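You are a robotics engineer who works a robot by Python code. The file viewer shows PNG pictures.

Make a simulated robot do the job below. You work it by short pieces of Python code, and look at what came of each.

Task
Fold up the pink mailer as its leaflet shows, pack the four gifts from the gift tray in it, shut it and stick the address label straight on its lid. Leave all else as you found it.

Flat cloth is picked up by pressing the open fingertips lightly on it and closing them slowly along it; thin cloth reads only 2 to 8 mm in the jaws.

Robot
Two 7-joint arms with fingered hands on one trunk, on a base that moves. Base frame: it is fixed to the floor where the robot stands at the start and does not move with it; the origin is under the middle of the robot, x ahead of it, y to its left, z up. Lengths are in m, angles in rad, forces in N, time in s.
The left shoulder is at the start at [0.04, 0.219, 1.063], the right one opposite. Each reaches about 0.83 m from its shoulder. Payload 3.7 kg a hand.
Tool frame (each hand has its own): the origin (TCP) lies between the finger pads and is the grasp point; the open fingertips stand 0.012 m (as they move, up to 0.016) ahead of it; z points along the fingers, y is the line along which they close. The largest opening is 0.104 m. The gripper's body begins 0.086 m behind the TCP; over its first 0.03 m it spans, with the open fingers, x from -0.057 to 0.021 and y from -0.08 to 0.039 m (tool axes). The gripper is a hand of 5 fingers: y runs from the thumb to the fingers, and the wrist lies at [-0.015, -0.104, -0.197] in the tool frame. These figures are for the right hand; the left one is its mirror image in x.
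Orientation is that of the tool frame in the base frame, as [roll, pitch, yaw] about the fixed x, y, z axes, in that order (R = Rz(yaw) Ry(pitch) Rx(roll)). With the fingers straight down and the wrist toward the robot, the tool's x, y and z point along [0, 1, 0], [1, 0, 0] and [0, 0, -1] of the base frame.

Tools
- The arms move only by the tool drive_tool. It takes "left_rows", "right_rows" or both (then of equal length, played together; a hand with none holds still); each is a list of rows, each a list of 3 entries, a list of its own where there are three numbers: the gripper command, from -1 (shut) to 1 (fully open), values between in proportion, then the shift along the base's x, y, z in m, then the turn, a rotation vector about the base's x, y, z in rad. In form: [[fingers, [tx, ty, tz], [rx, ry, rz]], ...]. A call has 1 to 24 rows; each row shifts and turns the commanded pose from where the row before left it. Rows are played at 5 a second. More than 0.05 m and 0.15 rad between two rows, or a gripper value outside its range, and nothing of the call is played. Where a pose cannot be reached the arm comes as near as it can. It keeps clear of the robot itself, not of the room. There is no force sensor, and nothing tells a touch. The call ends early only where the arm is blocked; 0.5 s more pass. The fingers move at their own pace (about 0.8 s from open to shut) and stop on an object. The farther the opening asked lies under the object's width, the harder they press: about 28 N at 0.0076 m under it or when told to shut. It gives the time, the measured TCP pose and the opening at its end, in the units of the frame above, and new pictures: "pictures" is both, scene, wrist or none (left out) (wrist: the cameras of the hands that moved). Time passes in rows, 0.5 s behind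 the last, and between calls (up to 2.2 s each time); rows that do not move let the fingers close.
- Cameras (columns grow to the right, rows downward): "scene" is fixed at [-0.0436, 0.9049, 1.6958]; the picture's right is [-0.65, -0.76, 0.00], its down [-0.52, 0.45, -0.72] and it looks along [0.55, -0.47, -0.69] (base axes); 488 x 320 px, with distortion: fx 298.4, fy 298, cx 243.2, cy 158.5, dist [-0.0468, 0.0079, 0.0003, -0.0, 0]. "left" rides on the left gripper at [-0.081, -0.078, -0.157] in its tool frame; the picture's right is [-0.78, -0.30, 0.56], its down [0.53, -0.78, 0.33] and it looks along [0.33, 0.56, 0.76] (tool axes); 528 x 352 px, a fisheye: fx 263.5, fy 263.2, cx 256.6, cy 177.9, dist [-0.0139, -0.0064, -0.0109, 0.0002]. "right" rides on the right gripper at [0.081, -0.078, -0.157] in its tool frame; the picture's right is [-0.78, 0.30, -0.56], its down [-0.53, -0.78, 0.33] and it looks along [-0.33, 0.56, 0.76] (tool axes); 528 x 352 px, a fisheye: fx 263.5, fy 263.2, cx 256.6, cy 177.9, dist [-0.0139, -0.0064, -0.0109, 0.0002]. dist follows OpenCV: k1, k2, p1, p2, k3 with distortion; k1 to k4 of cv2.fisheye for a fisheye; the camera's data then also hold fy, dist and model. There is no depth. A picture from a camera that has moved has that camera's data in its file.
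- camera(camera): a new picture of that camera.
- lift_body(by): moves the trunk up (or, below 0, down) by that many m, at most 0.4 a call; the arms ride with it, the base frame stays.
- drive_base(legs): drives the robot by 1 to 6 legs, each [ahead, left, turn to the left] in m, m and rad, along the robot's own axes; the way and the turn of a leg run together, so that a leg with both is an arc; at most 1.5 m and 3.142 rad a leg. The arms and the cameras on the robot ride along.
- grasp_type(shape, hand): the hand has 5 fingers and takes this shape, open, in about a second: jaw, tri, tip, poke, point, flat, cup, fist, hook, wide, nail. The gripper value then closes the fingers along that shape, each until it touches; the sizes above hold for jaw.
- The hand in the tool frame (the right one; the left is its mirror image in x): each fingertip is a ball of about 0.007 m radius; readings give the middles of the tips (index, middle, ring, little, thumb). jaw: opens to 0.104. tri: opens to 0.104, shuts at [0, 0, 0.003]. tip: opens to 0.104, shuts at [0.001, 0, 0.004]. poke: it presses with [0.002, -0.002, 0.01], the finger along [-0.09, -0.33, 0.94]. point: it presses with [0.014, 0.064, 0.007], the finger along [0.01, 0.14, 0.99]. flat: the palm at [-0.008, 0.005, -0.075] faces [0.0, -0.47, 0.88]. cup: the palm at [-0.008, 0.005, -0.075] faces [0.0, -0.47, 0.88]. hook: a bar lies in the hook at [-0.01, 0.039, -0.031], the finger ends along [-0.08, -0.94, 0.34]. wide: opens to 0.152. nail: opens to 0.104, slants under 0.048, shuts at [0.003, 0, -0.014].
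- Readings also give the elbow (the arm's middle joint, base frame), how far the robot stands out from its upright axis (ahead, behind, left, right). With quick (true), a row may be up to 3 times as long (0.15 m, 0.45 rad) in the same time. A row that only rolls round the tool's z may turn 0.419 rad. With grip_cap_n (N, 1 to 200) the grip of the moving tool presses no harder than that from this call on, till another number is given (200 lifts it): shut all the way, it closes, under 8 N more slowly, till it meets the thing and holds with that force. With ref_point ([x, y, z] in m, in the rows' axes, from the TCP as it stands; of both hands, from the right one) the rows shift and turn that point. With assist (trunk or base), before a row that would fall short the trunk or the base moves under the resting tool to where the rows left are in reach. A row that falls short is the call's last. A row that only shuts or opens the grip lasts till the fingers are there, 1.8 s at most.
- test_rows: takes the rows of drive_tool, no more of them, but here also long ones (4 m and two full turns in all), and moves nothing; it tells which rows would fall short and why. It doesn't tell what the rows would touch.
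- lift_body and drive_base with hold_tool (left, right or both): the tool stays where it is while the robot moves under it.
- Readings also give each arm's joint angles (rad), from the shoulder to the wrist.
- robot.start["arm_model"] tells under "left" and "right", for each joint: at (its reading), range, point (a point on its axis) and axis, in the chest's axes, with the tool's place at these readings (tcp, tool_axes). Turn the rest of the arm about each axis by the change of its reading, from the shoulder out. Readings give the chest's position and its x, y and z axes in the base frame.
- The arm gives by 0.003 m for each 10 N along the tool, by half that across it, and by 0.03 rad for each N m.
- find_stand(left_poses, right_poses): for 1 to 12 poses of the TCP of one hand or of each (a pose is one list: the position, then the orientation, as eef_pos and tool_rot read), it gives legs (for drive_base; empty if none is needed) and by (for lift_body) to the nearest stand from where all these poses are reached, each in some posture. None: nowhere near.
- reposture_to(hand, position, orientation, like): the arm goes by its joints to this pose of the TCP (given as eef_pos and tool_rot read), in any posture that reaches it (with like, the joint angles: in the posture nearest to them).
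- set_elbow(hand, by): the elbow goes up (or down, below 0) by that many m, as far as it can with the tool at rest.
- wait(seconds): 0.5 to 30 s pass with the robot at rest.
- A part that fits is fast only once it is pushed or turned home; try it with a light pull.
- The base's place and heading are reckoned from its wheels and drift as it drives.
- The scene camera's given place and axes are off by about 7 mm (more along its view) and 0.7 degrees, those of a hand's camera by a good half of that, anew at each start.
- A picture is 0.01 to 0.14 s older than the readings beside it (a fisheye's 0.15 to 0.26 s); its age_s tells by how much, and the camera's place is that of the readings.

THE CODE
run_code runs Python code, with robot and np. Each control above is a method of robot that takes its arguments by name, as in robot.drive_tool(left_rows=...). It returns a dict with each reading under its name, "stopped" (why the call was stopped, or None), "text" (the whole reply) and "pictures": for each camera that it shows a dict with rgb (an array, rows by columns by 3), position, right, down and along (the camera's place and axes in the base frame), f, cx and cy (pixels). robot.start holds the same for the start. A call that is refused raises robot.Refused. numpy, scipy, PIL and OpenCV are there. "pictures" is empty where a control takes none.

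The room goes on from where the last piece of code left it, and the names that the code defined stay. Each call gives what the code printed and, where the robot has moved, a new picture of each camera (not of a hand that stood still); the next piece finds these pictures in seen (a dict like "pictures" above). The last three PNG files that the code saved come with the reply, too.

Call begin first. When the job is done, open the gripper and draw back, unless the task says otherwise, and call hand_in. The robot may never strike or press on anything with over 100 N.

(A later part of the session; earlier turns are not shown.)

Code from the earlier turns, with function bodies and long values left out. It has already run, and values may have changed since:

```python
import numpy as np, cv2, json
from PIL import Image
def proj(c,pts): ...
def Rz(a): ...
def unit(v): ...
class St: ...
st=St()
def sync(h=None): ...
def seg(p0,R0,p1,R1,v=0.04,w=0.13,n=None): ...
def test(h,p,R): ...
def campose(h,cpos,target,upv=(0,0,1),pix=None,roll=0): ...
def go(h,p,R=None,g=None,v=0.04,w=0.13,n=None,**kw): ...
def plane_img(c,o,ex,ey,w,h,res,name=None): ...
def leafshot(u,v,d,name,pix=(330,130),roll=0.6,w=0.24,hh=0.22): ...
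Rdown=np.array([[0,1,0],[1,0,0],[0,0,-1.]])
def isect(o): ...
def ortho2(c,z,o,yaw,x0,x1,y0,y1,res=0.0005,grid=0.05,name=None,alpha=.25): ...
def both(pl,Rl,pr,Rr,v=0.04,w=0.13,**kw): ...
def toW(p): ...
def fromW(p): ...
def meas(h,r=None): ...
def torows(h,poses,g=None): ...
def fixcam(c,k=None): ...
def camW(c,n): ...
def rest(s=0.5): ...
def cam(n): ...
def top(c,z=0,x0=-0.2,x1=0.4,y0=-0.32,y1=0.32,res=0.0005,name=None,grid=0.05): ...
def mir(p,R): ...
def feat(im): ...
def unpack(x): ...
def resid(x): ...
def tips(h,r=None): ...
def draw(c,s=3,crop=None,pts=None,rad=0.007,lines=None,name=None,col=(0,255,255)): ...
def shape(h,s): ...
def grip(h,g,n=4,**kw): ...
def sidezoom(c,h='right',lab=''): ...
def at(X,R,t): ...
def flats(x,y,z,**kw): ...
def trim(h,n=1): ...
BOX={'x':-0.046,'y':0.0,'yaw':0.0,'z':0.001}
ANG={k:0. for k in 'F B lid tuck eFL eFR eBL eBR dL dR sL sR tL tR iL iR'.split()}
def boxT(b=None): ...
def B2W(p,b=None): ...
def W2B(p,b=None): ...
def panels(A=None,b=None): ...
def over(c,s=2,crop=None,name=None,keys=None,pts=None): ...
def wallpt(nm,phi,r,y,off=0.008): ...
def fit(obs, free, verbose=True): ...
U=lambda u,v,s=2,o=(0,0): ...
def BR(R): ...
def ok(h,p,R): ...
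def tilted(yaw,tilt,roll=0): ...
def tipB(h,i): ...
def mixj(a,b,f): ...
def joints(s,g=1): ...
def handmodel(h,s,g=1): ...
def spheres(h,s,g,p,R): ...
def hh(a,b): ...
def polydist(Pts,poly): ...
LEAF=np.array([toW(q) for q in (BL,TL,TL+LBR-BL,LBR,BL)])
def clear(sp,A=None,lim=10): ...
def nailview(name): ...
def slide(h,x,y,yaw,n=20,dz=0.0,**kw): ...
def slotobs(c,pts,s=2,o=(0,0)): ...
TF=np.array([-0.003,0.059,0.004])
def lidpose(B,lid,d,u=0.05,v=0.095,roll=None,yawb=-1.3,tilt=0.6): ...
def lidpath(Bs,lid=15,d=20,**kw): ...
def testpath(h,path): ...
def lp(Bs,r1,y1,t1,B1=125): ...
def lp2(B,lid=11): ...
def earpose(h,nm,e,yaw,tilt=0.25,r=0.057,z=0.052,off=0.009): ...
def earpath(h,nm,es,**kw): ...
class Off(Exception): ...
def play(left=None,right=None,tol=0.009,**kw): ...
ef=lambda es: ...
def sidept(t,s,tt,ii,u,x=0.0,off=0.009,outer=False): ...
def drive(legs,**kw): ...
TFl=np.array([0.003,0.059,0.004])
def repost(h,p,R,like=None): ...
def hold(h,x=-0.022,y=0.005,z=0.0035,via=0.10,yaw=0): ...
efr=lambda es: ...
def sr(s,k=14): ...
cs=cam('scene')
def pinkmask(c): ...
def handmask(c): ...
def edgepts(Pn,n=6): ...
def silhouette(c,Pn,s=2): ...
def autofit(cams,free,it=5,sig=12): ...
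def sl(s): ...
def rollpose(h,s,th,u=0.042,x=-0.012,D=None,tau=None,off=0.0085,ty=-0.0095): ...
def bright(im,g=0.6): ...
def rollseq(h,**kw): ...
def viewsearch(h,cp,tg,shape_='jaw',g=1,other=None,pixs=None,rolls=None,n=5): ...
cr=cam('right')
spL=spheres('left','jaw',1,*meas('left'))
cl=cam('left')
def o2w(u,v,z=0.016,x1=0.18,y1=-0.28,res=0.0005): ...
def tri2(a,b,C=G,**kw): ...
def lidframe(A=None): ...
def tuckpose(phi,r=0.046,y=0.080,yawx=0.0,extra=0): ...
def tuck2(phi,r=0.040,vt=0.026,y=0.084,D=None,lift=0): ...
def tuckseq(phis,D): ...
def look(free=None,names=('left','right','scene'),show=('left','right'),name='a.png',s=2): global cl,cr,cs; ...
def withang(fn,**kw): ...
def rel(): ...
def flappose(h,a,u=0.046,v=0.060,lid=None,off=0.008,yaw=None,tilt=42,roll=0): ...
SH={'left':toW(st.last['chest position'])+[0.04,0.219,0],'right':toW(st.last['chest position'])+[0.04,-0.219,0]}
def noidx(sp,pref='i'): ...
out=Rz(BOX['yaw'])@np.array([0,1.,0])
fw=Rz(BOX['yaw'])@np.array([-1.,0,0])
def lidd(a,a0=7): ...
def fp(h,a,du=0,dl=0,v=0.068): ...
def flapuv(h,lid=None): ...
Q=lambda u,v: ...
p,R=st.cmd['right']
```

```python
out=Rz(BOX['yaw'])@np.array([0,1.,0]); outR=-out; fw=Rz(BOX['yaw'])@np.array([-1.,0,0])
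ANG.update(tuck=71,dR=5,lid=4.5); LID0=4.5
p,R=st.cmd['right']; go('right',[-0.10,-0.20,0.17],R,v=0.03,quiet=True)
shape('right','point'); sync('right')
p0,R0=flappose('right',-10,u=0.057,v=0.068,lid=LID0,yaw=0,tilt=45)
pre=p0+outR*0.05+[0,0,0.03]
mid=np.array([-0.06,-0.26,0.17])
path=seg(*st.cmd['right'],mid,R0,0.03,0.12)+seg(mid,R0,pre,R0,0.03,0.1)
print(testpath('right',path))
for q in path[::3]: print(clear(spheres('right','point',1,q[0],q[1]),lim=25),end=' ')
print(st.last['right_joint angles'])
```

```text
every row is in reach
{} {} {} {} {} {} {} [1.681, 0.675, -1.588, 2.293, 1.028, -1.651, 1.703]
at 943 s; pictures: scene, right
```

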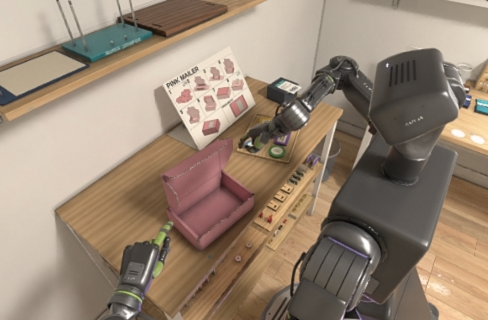

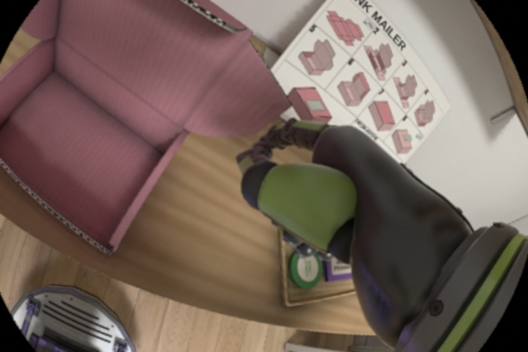

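```python
c=cam('right'); print(LEAF)
def rect(c,q,W=1200,H=900):
    q=np.array(q); u,v=np.meshgrid(np.linspace(-.03,1.03,W),np.linspace(-.03,1.03,H))
    X=q[0]*((1-u)*(1-v))[...,None]+q[1]*(u*(1-v))[...,None]+q[2]*(u*v)[...,None]+q[3]*((1-u)*v)[...,None]
    uv=proj(c,X.reshape(-1,3)).reshape(H,W,2).astype(np.float32)
    return cv2.remap(np.ascontiguousarray(c['rgb']),uv[...,0],uv[...,1],cv2.INTER_CUBIC)
Lq=np.array(LEAF[:4]); tp=sorted(Lq,key=lambda q:-q[2]); T_=sorted(tp[:2],key=lambda q:-q[1]); B_=sorted(tp[2:],key=lambda q:q[1])
Image.fromarray(rect(c,T_+B_)).save('a.png')
play(right=path); print(trim('right'),toW(st.last['right_elbow']),st.last['right_joint angles'])
p,R=st.cmd['left']; go('left',[-0.12,0.22,0.22],R,quiet=True)
shape('left','jaw'); sync('left')
R=tilted(0,-0.07); pl=at(B2W([-0.05,0.10,0.20]),R,TFl); print(pl,clear(spheres('left','jaw',1,pl,R),lim=40))
print(test('left',pl,R))
```

```text
[[ 0.2077 -0.2271  0.01  ]
 [ 0.3587 -0.2219  0.27  ]
 [ 0.3737 -0.6462  0.27  ]
 [ 0.2226 -0.6513  0.01  ]
 [ 0.2077 -0.2271  0.01  ]]
right at [ 0.0289 -0.2867  0.1341] err [ 0.3631 -1.7486  1.2298] rot err 0.007 open 0.0002
[-0.5  0.1  1.7] [-0.2847 -0.5303  0.2153] [0.906, 0.799, -0.852, 1.136, 2.517, -1.255, -1.541]
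[-0.1345  0.097   0.2091] {}
every row is in reach
left fingertips at the last pose, as now bent (base frame): [[0.417, 0.684, 1.061], [0.414, 0.701, 1.061], [0.409, 0.717, 1.064], [0.407, 0.732, 1.081], [0.3, 0.681, 1.071]]
at 951 s; pictures: scene, right, left, a.png
```

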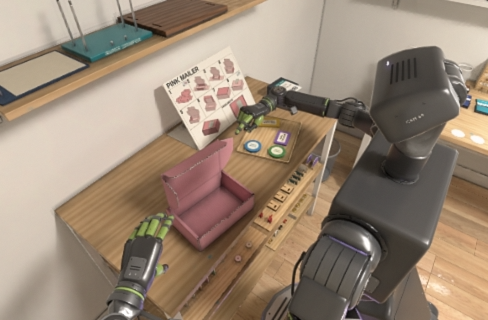

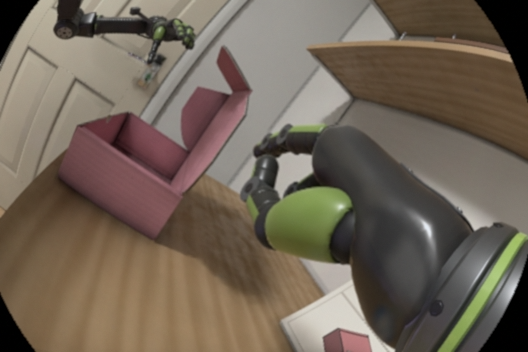

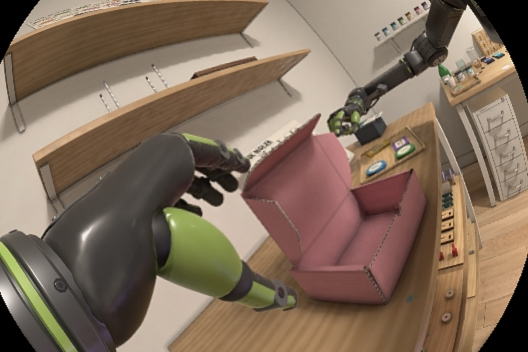

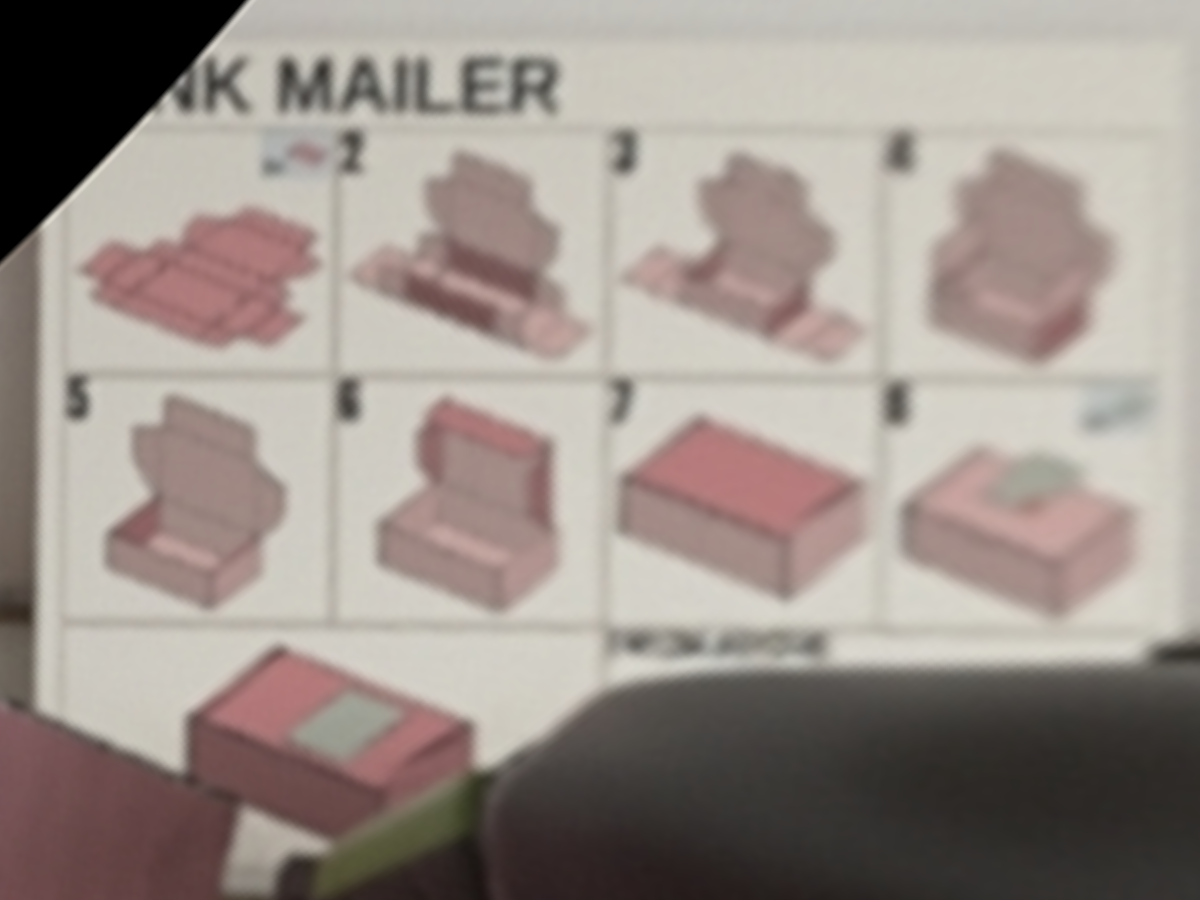

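```python
R=tilted(0,-0.07)
mid=np.array([-0.15,0.16,0.24])
path=seg(*st.cmd['left'],mid,R,0.03,0.12)+seg(mid,R,pl,R,0.03,0.1)
print(testpath('left',path)); print([clear(spheres('left','jaw',1,q[0],q[1]),lim=25) for q in path[::2]])
play(left=path); print(trim('left'),toW(st.last['left_elbow']),st.last['left_joint angles'])
look(['x','y','yaw','lid','tuck','dR'],show=('right','left'),name='a.png')
```

```text
every row is in reach
[{}, {}, {}, {}, {}, {}, {}]
left at [-0.1359  0.0987  0.2082] err [-1.3533  1.7667 -0.9168] rot err 0.004 open 0.0957
[2.1 0.9 0.8] [-0.3431  0.3791  0.4941] [-0.604, 2.166, 0.784, 2.424, 1.381, -1.033, 1.281]
{'x': -40.6, 'y': -15.3, 'yaw': -8.9, 'lid': 5.9, 'tuck': 62.5, 'dR': 2.7} n [119, 166, 46] med 0.74
at 959 s; pictures: scene, left, a.png
```

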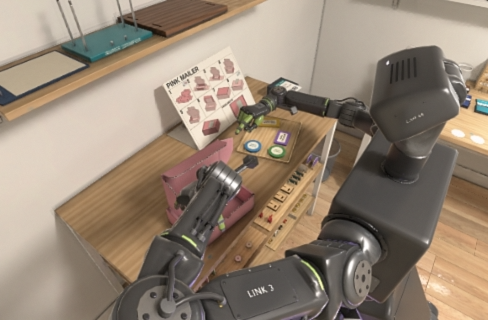

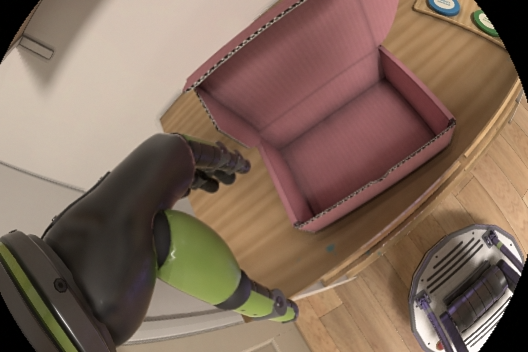

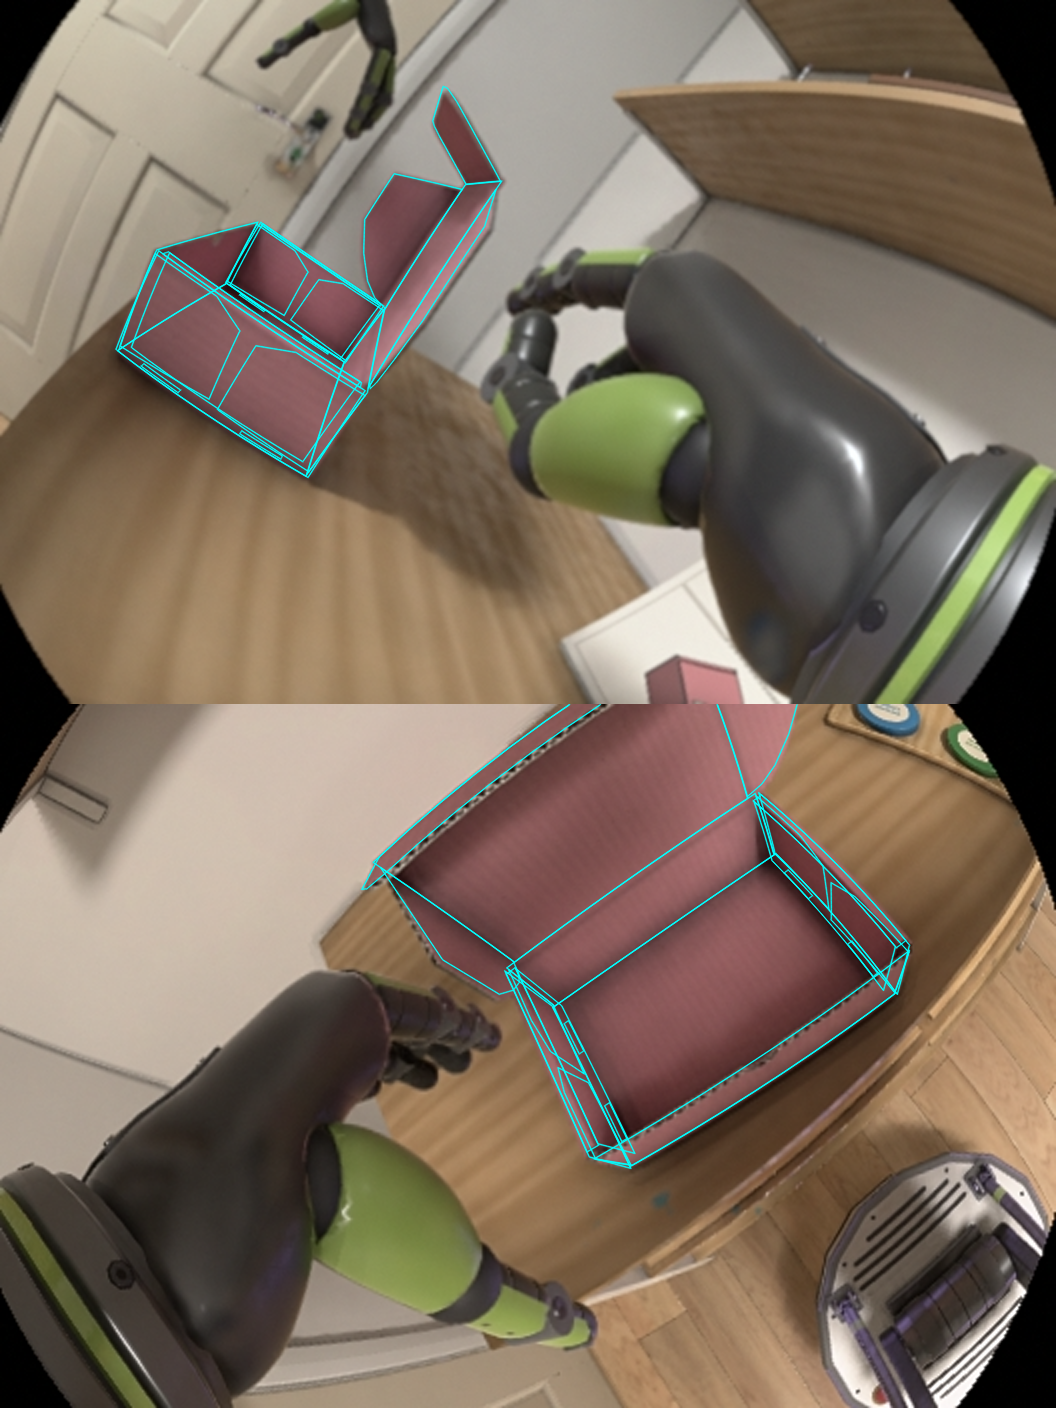

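```python
autofit([cl,cr],['x','y','yaw','lid','tuck','dR','dL'])
a=bright(over(cl,6,(170,30,330,190),keys=['dL','tuck','lid','tL']),0.7); b=bright(over(cr,6,(140,30,300,190),keys=['dL','tuck','lid']),0.7)
Image.fromarray(np.hstack([a,b])).save('a.png'); rest()
```

```text
{'x': -40.8, 'y': -15.8, 'yaw': -9.0, 'lid': 5.4, 'tuck': 64.0, 'dR': 3.2, 'dL': 90.6} n [111, 167] med 0.68
at 961 s; pictures: scene, a.png
```

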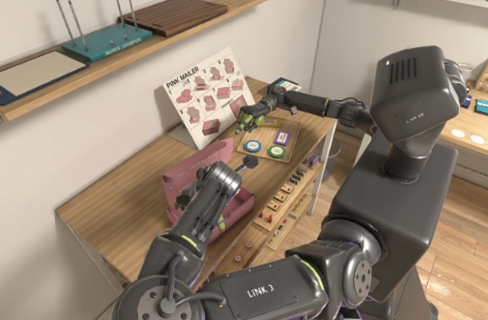

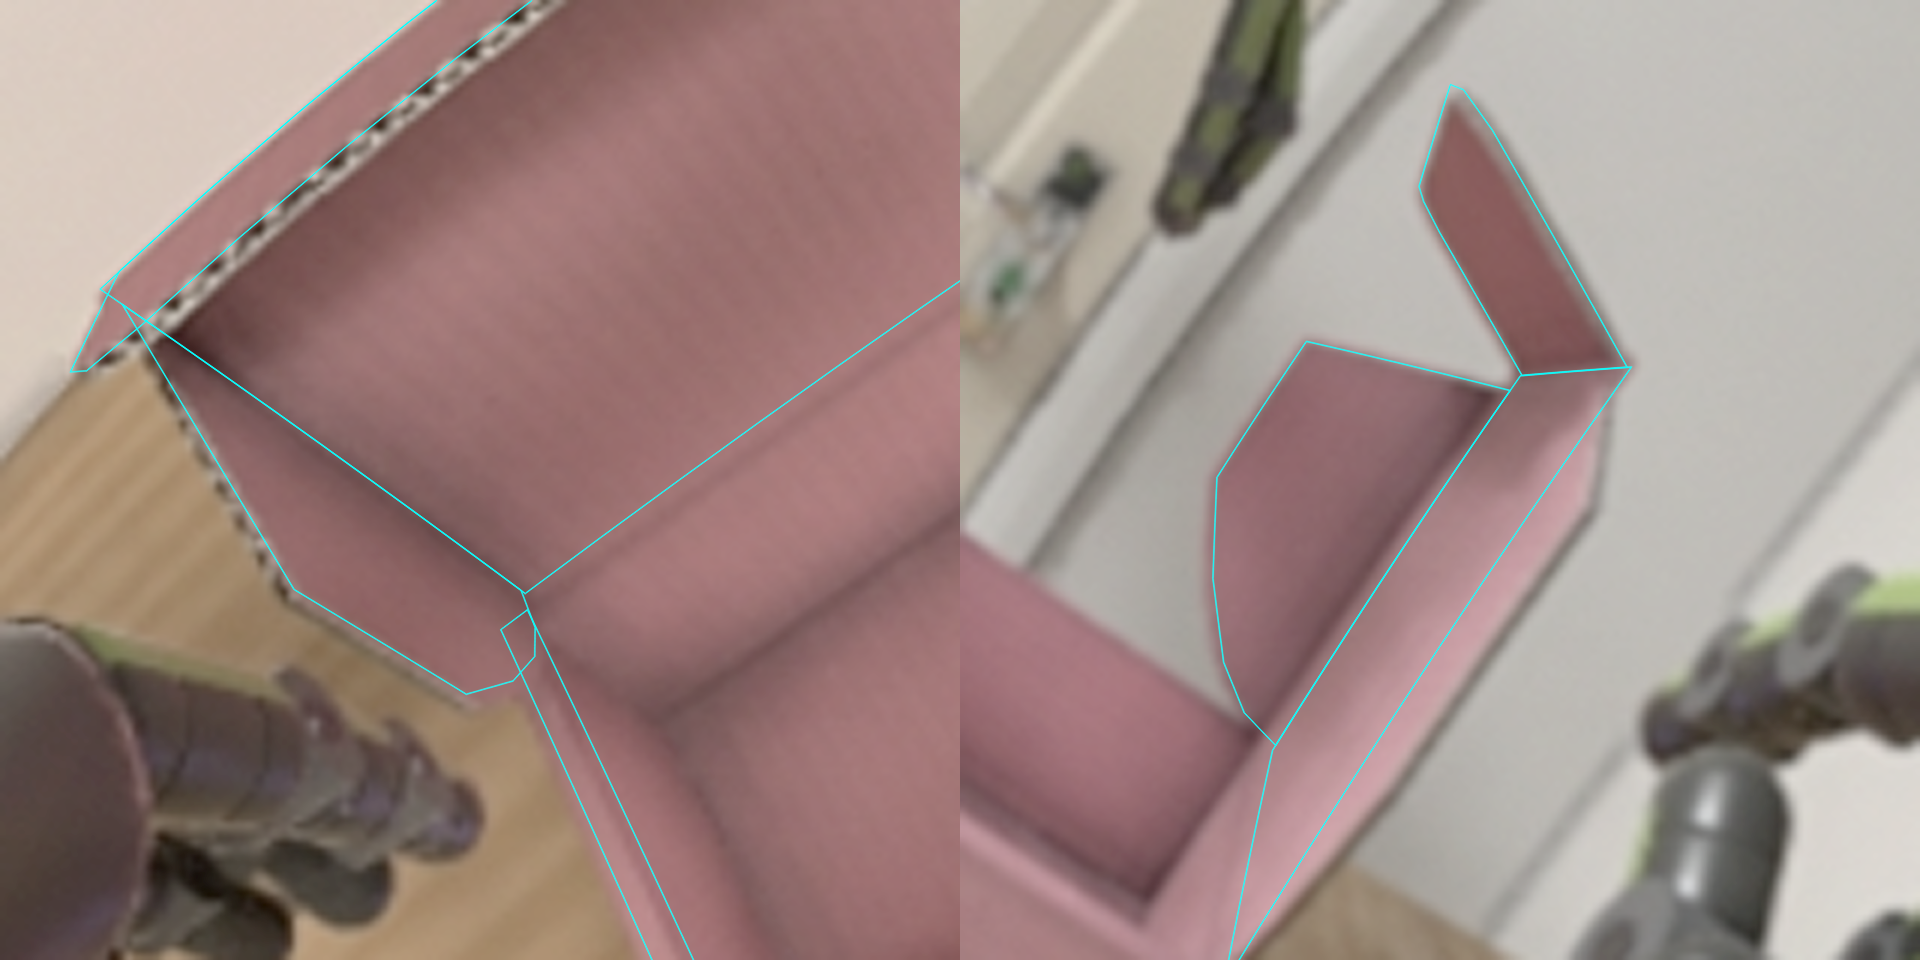

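```python
ANG.update(dL=89,dR=2,tuck=64,lid=5.5); LID0=5.5
hold('left',y=0.015,z=0.001)
spL=spheres('left','jaw',1,*meas('left'))
def fpR(a,du=0,dl=0,v=0.068):
    lid=np.interp(a,[2,14,30,45,60,75,90,110,130,145],[5.5,10,15,17,14,10,6,1,-3,-6])+dl
    return flappose('right',a,u=np.interp(a,[2,145],[0.058,0.050])+du,v=v,lid=lid,off=0.007,tilt=45,yaw=np.interp(a,[0,40,100,145],[0,5,22,42]))
for a in [-10,2,30,60,90,110,128,145]:
    p,R=fpR(a); sp=spheres('right','point',1,p,R)
    print(a,p,clear(noidx(sp),dict(ANG,dR=max(a,2),lid=np.interp(a,[2,45,90,145],[5,17,6,-6])),lim=25),hh(sp,spL),ok('right',p,R))
```

```text
Traceback (most recent call last):
  File "code132", line 2, in <module>
    hold('left',y=0.015,z=0.001)
    ~~~~^^^^^^^^^^^^^^^^^^^^^^^^
  File "code69", line 5, in hold
    go(h,at(B2W([x,y,0.02]),R,T),R,v=0.012,quiet=True); go(h,at(B2W([x,y,z]),R,T),R,v=0.003); print(e,tips(h)[:,2]*1000)
    ~~^^^^^^^^^^^^^^^^^^^^^^^^^^^^^^^^^^^^^^^^^^^^^^^^
  File "code5", line 6, in go
    return play(**{h:s},**kw)
  File "code57", line 11, in play
    raise Off(msg)
Off: left off by [-0.9 -1.  53. ] rot 0.009 | left hand out of reach, approached as far as the arm can: row 3 (row 3: joint 1, 2 at its end (1 is at the shoulder); short by 0.009 m and 0.0 rad) / left joints allow a turn about the tool's z of: [0.698, 0.0][-1.152, 2.566, 0.881, 2.335, 0.85, -1.08, 1.855]
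at 969 s; pictures: scene, left
```

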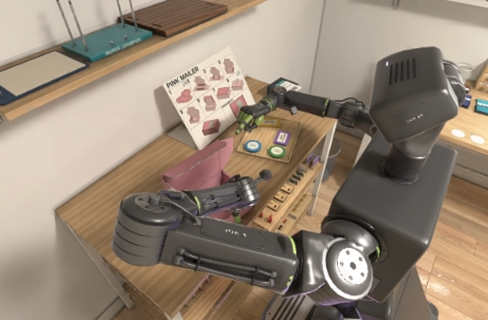

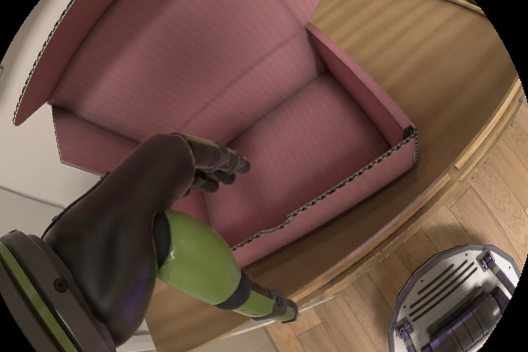

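```python
p,R=st.cmd['left']; go('left',p+[-0.02,0.02,0.10],quiet=True); go('left',[-0.16,0.22,0.30],R)
print(st.last['left_joint angles'],toW(st.last['left_elbow']))
print(robot.start['arm_model']['left'].keys() if hasattr(robot.start['arm_model']['left'],'keys') else robot.start['arm_model']['left'])
```

```text
left at [-0.1602  0.2222  0.301 ] err [-0.2207  2.1719  1.    ] rot err 0.006 open 0.0957
[-0.298, 1.665, 0.911, 2.267, 1.696, -1.501, 0.648] [-0.4351  0.4438  0.3816]
dict_keys(['at', 'range', 'point', 'axis', 'slides', 'tcp', 'tool_axes'])
at 974 s; pictures: scene, left
```

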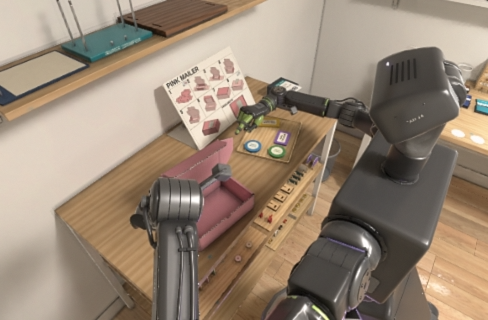

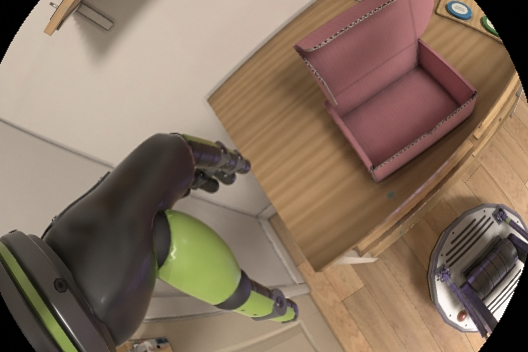

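```python
print(np.round(robot.start['arm_model']['left']['range'],2).tolist())
R=tilted(0,-0.07)
repost('left',np.array([-0.16,0.22,0.28]),R,like=[1.2,1.1,-0.9,2.1,1.2,-1.3,0.9])
pl=at(B2W([-0.04,0.03,0.16]),R,TFl); pe=at(B2W([-0.022,0.015,0.0]),R,TFl)
print(testpath('left',seg(*st.cmd['left'],pl,R,0.03,0.1)+seg(pl,R,pe,R,0.03,0.1)))
```

```text
[[-1.15, 2.97], [-0.4, 2.57], [-2.57, 2.57], [0.03, 2.51], [-2.86, 2.86], [-2.01, 2.01], [-3.0, 3.0]]
None [-1.178, 1.641, 1.798, 2.281, 1.651, -1.56, 0.656] elbow [-0.4271  0.4457  0.3569] at [-0.1613  0.2198  0.2807]
left hand would fall short: row 13, 14 (row 13: joint 1, 2 at its end (1 is at the shoulder); short by 0.026 m and 0.0 rad; another posture of the arm reaches the last pose; with assist the robot looks for a place from which the rows are in reach)
at 981 s; pictures: scene, left
```

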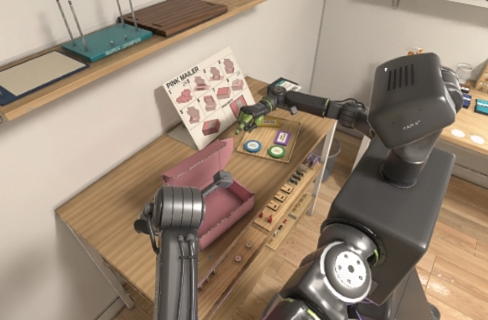

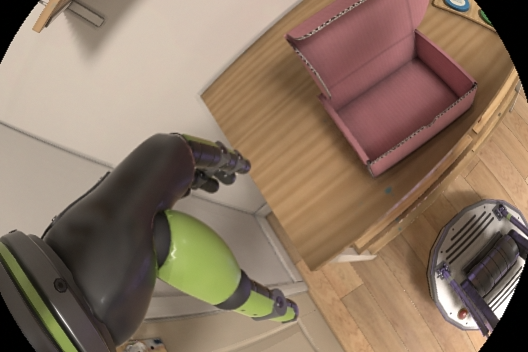

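```python
repost('left',np.array([-0.16,0.22,0.21]),R,like=[1.3,1.25,-0.75,2.25,1.5,-1.5,0.7])
print(testpath('left',seg(*st.cmd['left'],pl,R,0.03,0.1)+seg(pl,R,pe,R,0.03,0.1)))
```

```text
None [0.717, 1.628, -0.361, 2.386, 1.506, -1.325, 0.679] elbow [-0.4533  0.4464  0.3491] at [-0.1604  0.2193  0.2093]
every row is in reach
at 988 s; pictures: scene, left
```

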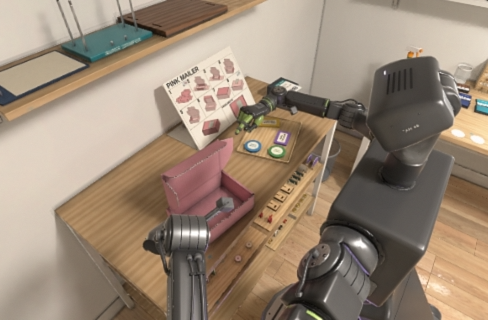

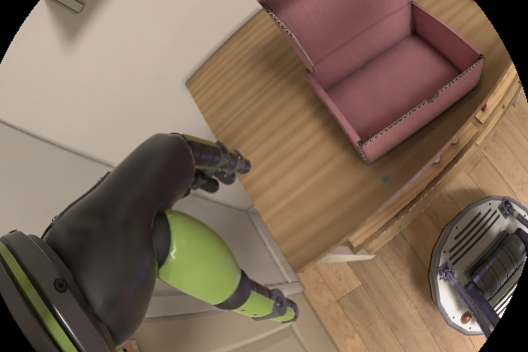

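```python
go('left',pl,R,v=0.03,quiet=True)
hold('left',y=0.015,z=0.001); print(st.last['left_joint angles'])
spL=spheres('left','jaw',1,*meas('left'))
def fpR(a,du=0,dl=0,v=0.068):
    lid=np.interp(a,[2,14,30,45,60,75,90,110,130,145],[5.5,10,15,17,14,10,6,1,-3,-6])+dl
    return flappose('right',a,u=np.interp(a,[2,145],[0.058,0.050])+du,v=v,lid=lid,off=0.007,tilt=45,yaw=np.interp(a,[0,40,100,145],[0,5,22,42]))
for a in [-10,2,30,60,90,110,128,145]:
    p,R=fpR(a); sp=spheres('right','point',1,p,R)
    print(a,p,clear(noidx(sp),dict(ANG,dR=max(a,2),lid=np.interp(a,[2,45,90,145],[5,17,6,-6])),lim=25),hh(sp,spL),ok('right',p,R))
look(['x','y','yaw','lid','tuck','dR'],show=('right','left'),name='a.png')
```

```text
left at [-0.1165  0.0081  0.0165] err [ 2.0596 -0.5014  6.3832] rot err 0.031 open 0.0948
[ 0.1 -0.4  0.3] [11.1687  9.8744 14.7071 33.0645 16.2248]
[0.949, 0.745, -1.382, 2.255, 0.485, -1.492, 1.3]
-10 [ 0.0345 -0.2369  0.1031] {} (np.float64(203.3), 'i3', 'palm') True
2 [ 0.0222 -0.2374  0.1025] {} (np.float64(197.7), 'i3', 'palm') True
30 [-0.017  -0.2261  0.0962] {} (np.float64(171.5), 'i3', 'palm') True
60 [-0.0395 -0.2045  0.0926] {} (np.float64(145.3), 'i3', 'palm') True
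90 [-0.0426 -0.1777  0.0994] {} (np.float64(124.4), 'i3', 'palm') True
110 [-0.0377 -0.1596  0.104 ] {} (np.float64(115.9), 'i3', 'palm') True
128 [-0.0302 -0.1446  0.1063] {} (np.float64(106.8), 'camera', 'camera') True
145 [-0.0197 -0.133   0.1069] {} (np.float64(71.8), 'camera', 'camera') True
{'x': -42.2, 'y': -16.2, 'yaw': -8.3, 'lid': 4.4, 'tuck': 68.6, 'dR': 5.8} n [42, 152, 86] med 0.92
at 1001 s; pictures: scene, left, a.png
```

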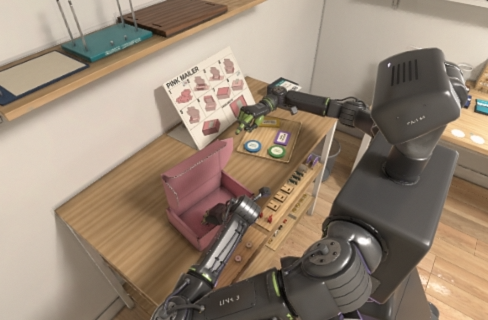

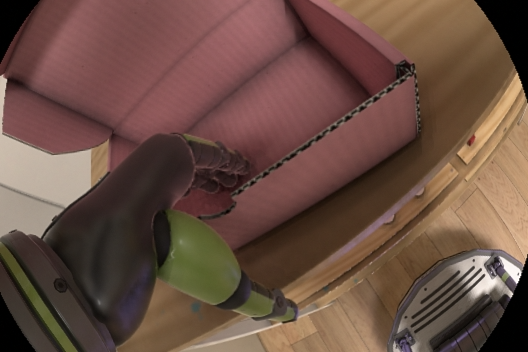

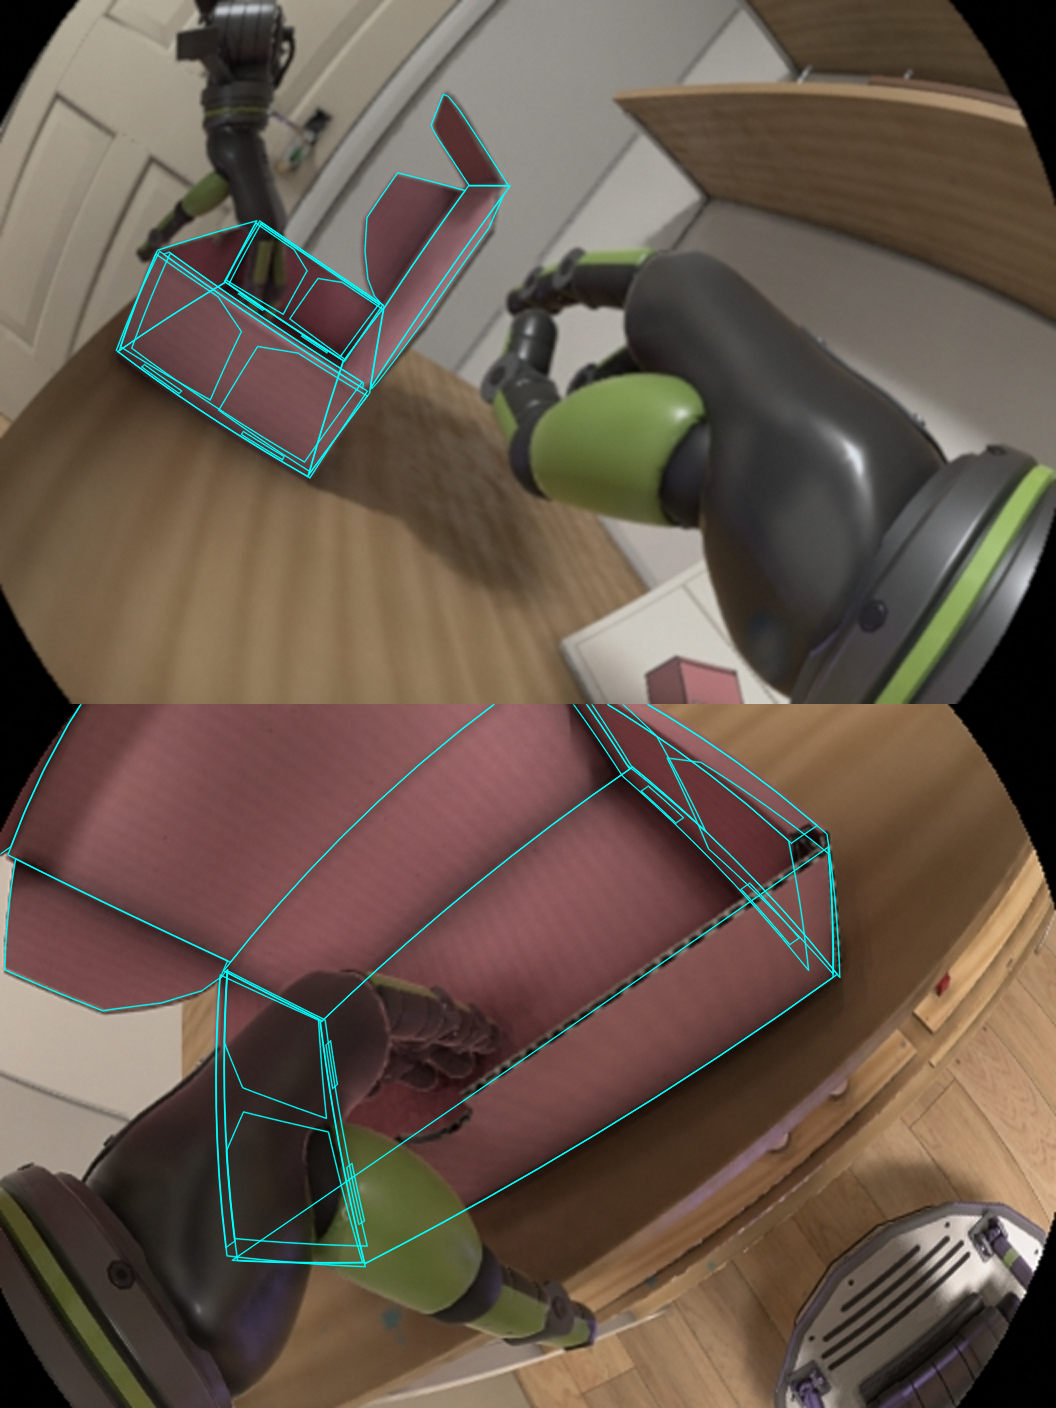

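```python
BOX.update(x=-0.0415,y=-0.016,yaw=np.radians(-8.6))
go('right',*fpR(-12),v=0.012,quiet=True); print(trim('right'),tipB('right',0))
play(right=[fpR(a) for a in np.arange(-9,61,3)]); rest()
ANG.update(dR=64,lid=14)
look(['lid'],show=('right','scene'))
flapuv('right')
```

```text
[ 1.3 -0.7 -1.4] [  97.9 -162.2  145.8]
right at [-0.0382 -0.2074  0.0925] err [ 0.883  -2.7139 -0.1111] rot err 0.004 open 0.0002
{'lid': 13.0} n [40, 114, 84] med 0.99
from tip: flap 59.2 u 54.3 v 72.1
at 1013 s; pictures: scene, right, a.png
```

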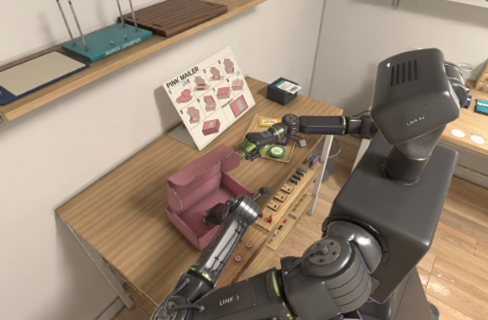

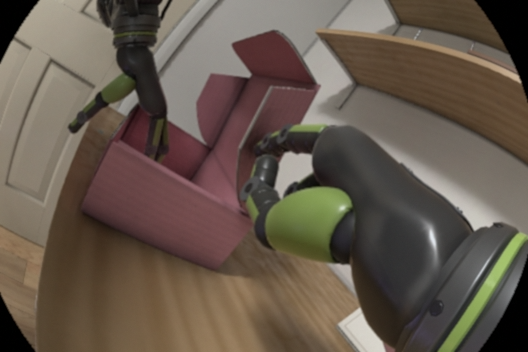

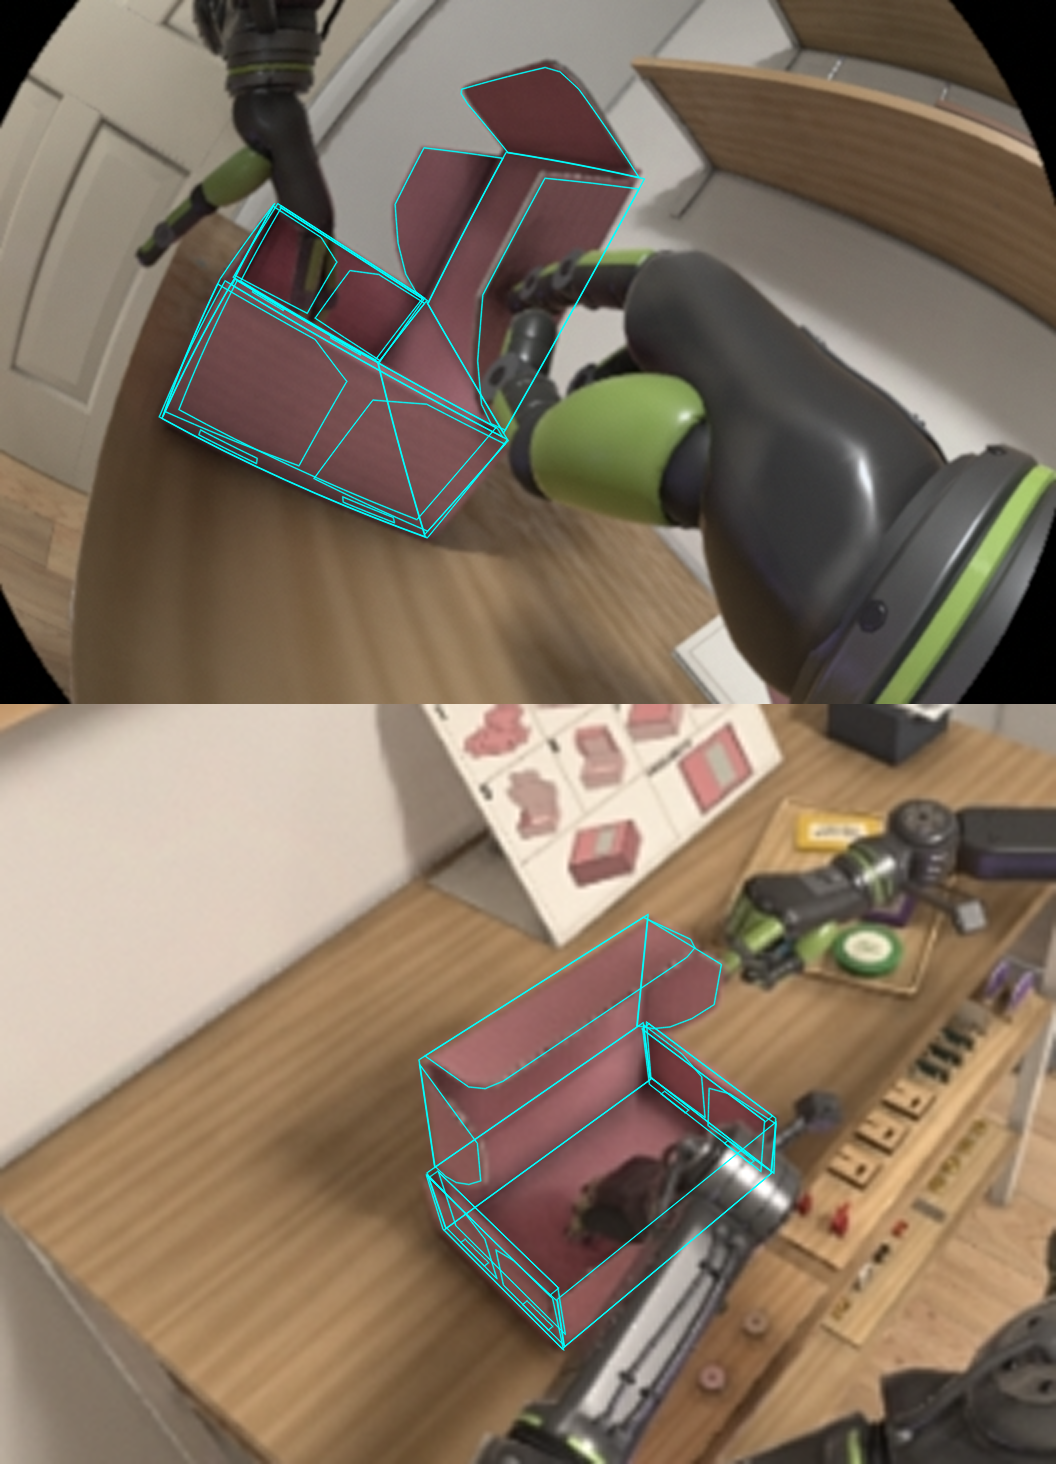

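```python
play(right=[fpR(a) for a in list(np.arange(63,136,3))+[135]*3]); rest()
ANG.update(dR=137,lid=-2)
look(['lid'],show=None); flapuv('right'); a=over(cr,2)
play(right=[fpR(a) for a in np.arange(130,79,-5)],quiet=True)
p,R=st.cmd['right']; go('right',p+outR*0.03,v=0.015); rest()
ANG.update(dR=97,lid=2)
look(['x','y','yaw','lid'],show=None)
Image.fromarray(np.vstack([a,over(cr,2),over(cs,4,(60,90,324,280))])).save('a.png')
```

```text
right at [-0.0249 -0.1393  0.1067] err [ 1.2699  0.3733 -0.0563] rot err 0.003 open 0.0
{'lid': -2.6} n [42, 107, 91] med 1.15
from tip: flap 140.5 u 48.9 v 73.4
right at [-0.0479 -0.217   0.0963] err [-0.3861 -0.2386 -0.5076] rot err 0.005 open 0.0
{'x': -35.8, 'y': -16.1, 'yaw': -6.7, 'lid': 1.9} n [39, 123, 96] med 0.99
at 1029 s; pictures: scene, right
```

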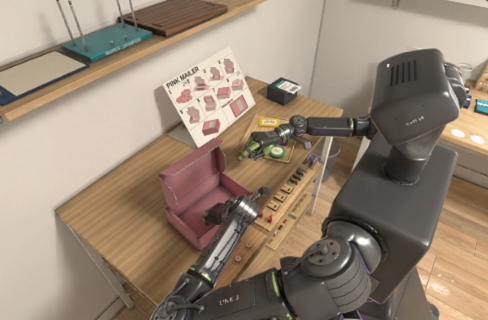

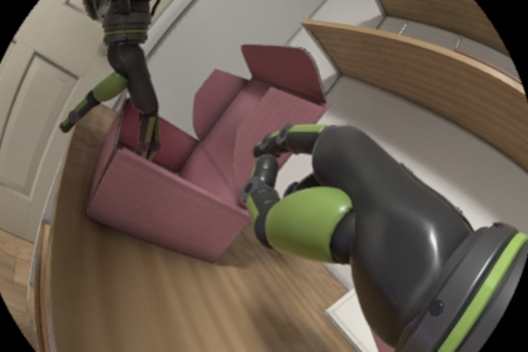

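```python
p,R=st.cmd['right']; go('right',p+outR*0.02+fw*0.04+[0,0,0.06],quiet=True)
p,R=st.cmd['left']; go('left',p+[0,0,0.02],v=0.006,quiet=True); sync('left'); p,R=st.cmd['left']; go('left',p+[0,0,0.10],v=0.02,quiet=True)
go('left',at(B2W([-0.05,0.12,0.17]),R,TFl),R); rest()
shape('right','jaw'); sync('right')
Rr=tilted(0,-0.0); pr=at(B2W([-0.05,-0.20,0.17]),Rr,TF)
path=seg(*st.cmd['right'],pr,Rr,0.03,0.12); print(testpath('right',path),[clear(spheres('right','jaw',1,q[0],q[1]),lim=25) for q in path[::2]],hh(spheres('right','jaw',1,pr,Rr),spheres('left','jaw',1,*st.cmd['left'])))
```

```text
left at [-0.1284  0.1134  0.179 ] err [ 1.4997 -1.5139 -0.0404] rot err 0.002 open 0.0958
right hand would fall short: row 6, 7, 8, 9, 10, 11, 12, 13 (row 6: joint 4 at its end (1 is at the shoulder); short by 0.005 m and 0.052 rad; another posture of the arm reaches the last pose; with assist the robot looks for a place from which the rows are in  [{}, {}, {}, {}, {}, {}, {}] (np.float64(106.0), 'camera', 'camera')
at 1038 s; pictures: scene, right, left
```

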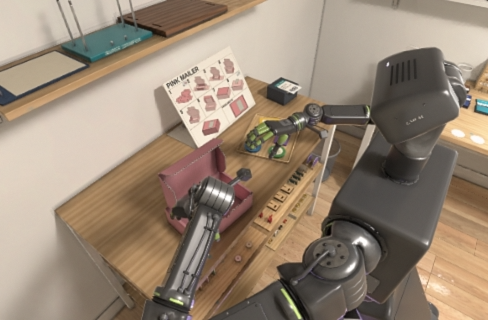

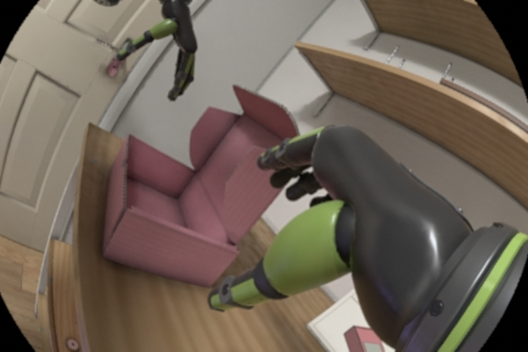

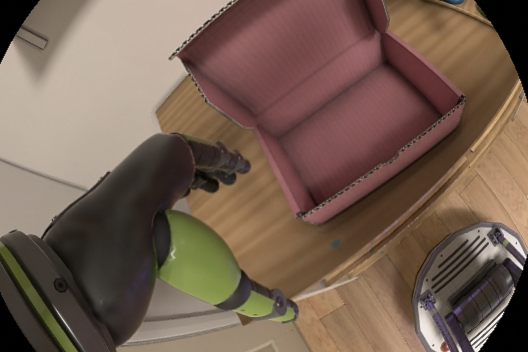

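```python
print(st.last['right_joint angles'])
Rr=tilted(0,0.0); pr=np.array([-0.05,-0.24,0.13])
path=seg(*st.cmd['right'],pr,Rr,0.03,0.12); t=testpath('right',path); print(t,[clear(spheres('right','jaw',1,q[0],q[1]),lim=25) for q in path[::2]])
if t.startswith('every'):
    play(right=path); print(trim('right'),st.last['right_joint angles'])
    look(['x','y','yaw','lid','tuck'],show=('right','left'))
```

```text
[0.379, 1.154, -0.585, 2.058, 2.361, -0.503, -1.241]
every row is in reach [{}, {}, {}, {}, {}, {}, {}]
right at [-0.0499 -0.2383  0.1308] err [0.0852 1.7349 0.8   ] rot err 0.006 open 0.0987
[ 1.   1.1 -0.7] [1.091, 0.709, -1.052, 2.168, 0.714, -1.773, 1.25]
{'x': -36.2, 'y': -15.5, 'yaw': -6.4, 'lid': 0.8, 'tuck': 72.7} n [106, 41, 72] med 1.25
at 1046 s; pictures: scene, right, a.png
```

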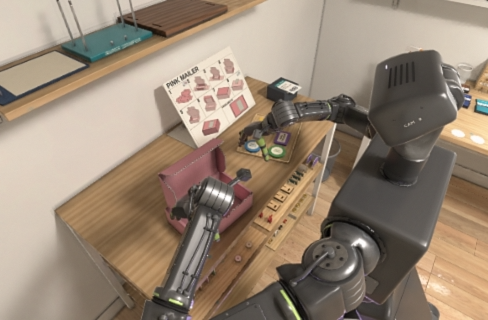

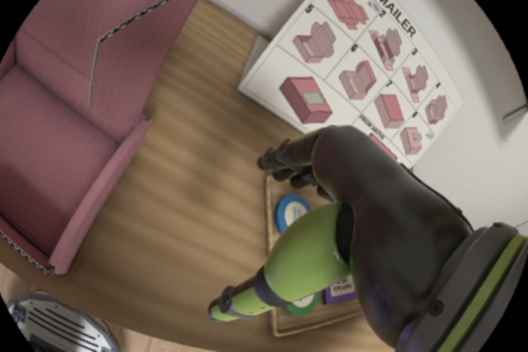

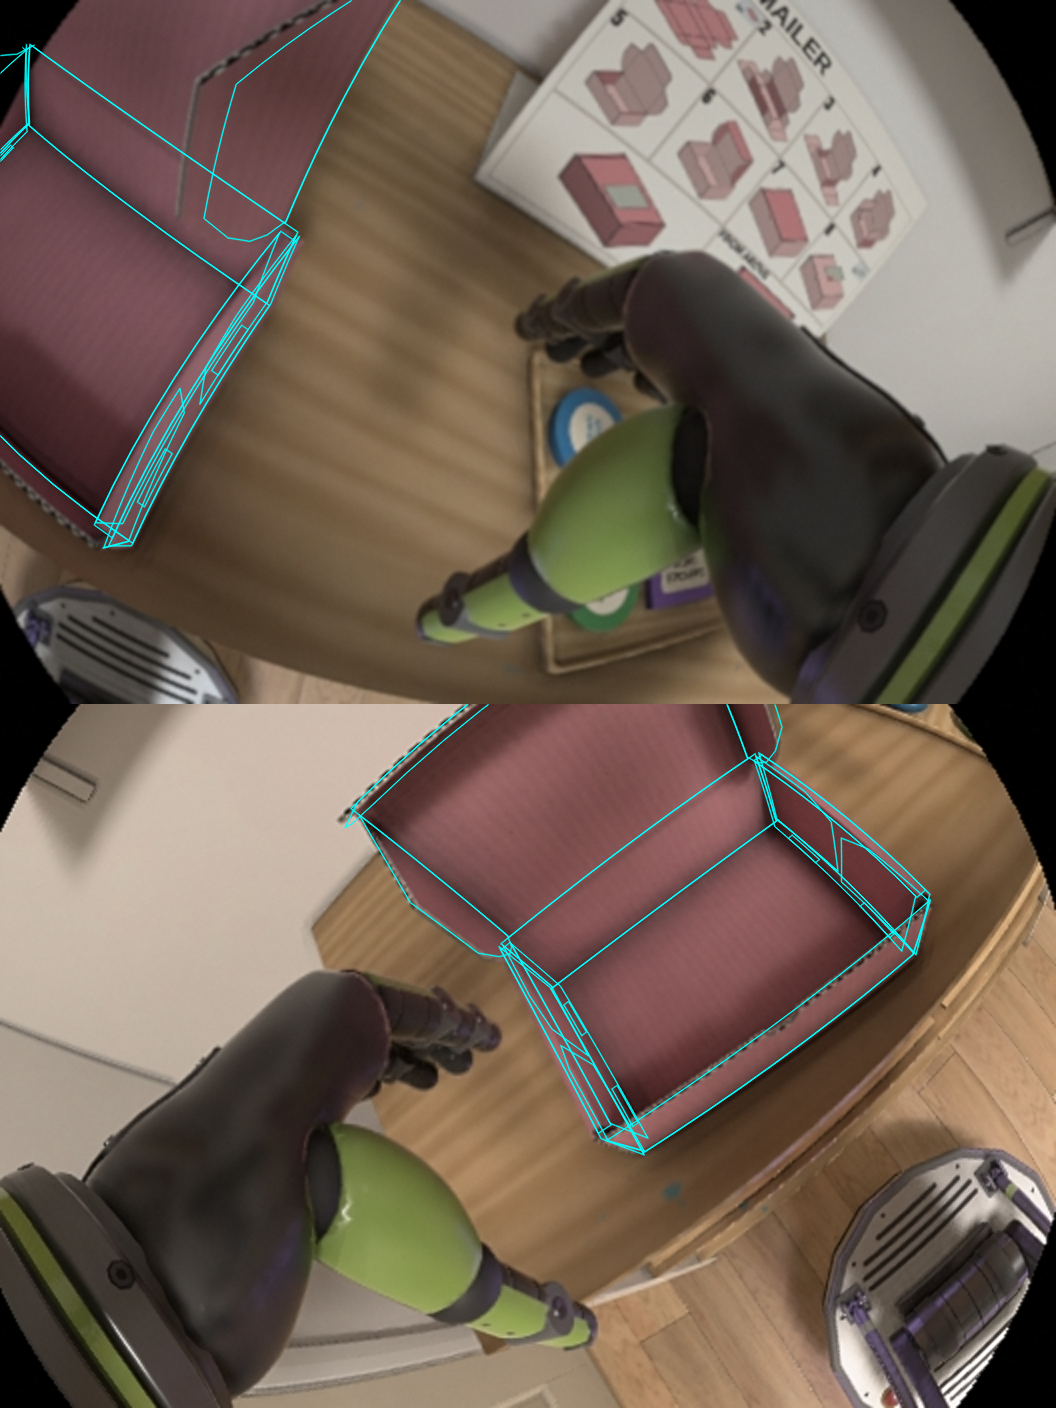

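```python
fit([(cr,U(199,80),'dR',4),(cr,U(179,215),'dR',3),(cr,U(335,0),'dR',(4,5))],['dR'])
fit([(cl,U(412,905-704),'dL',4),(cl,U(480,954-704),'dL',3)],['dL'])
# park the left hand farther off, survey the tray
p,R=st.cmd['left']; go('left',[-0.13,0.20,0.18],R,quiet=True)
views=[]
for pos in [(-0.02,-0.50,0.13),(0.07,-0.58,0.12)]:
    go('right',pos,Rz(-0.15)@Rdown,quiet=True); trim('right'); views.append(cam('right'))
ims=[top(c,0.012,-0.15,0.2,-0.68,-0.28,0.0005) for c in views]
Image.fromarray(np.hstack([np.array(i) for i in ims])).save('a.png')
```

```text
{'dR': 111.2} res [-12.1  52.   14.7   0.3  56.7]
{'dL': 71.7} res [18.8 33.1 -0.3  7.2]
at 1057 s; pictures: scene, right, left, a.png
```

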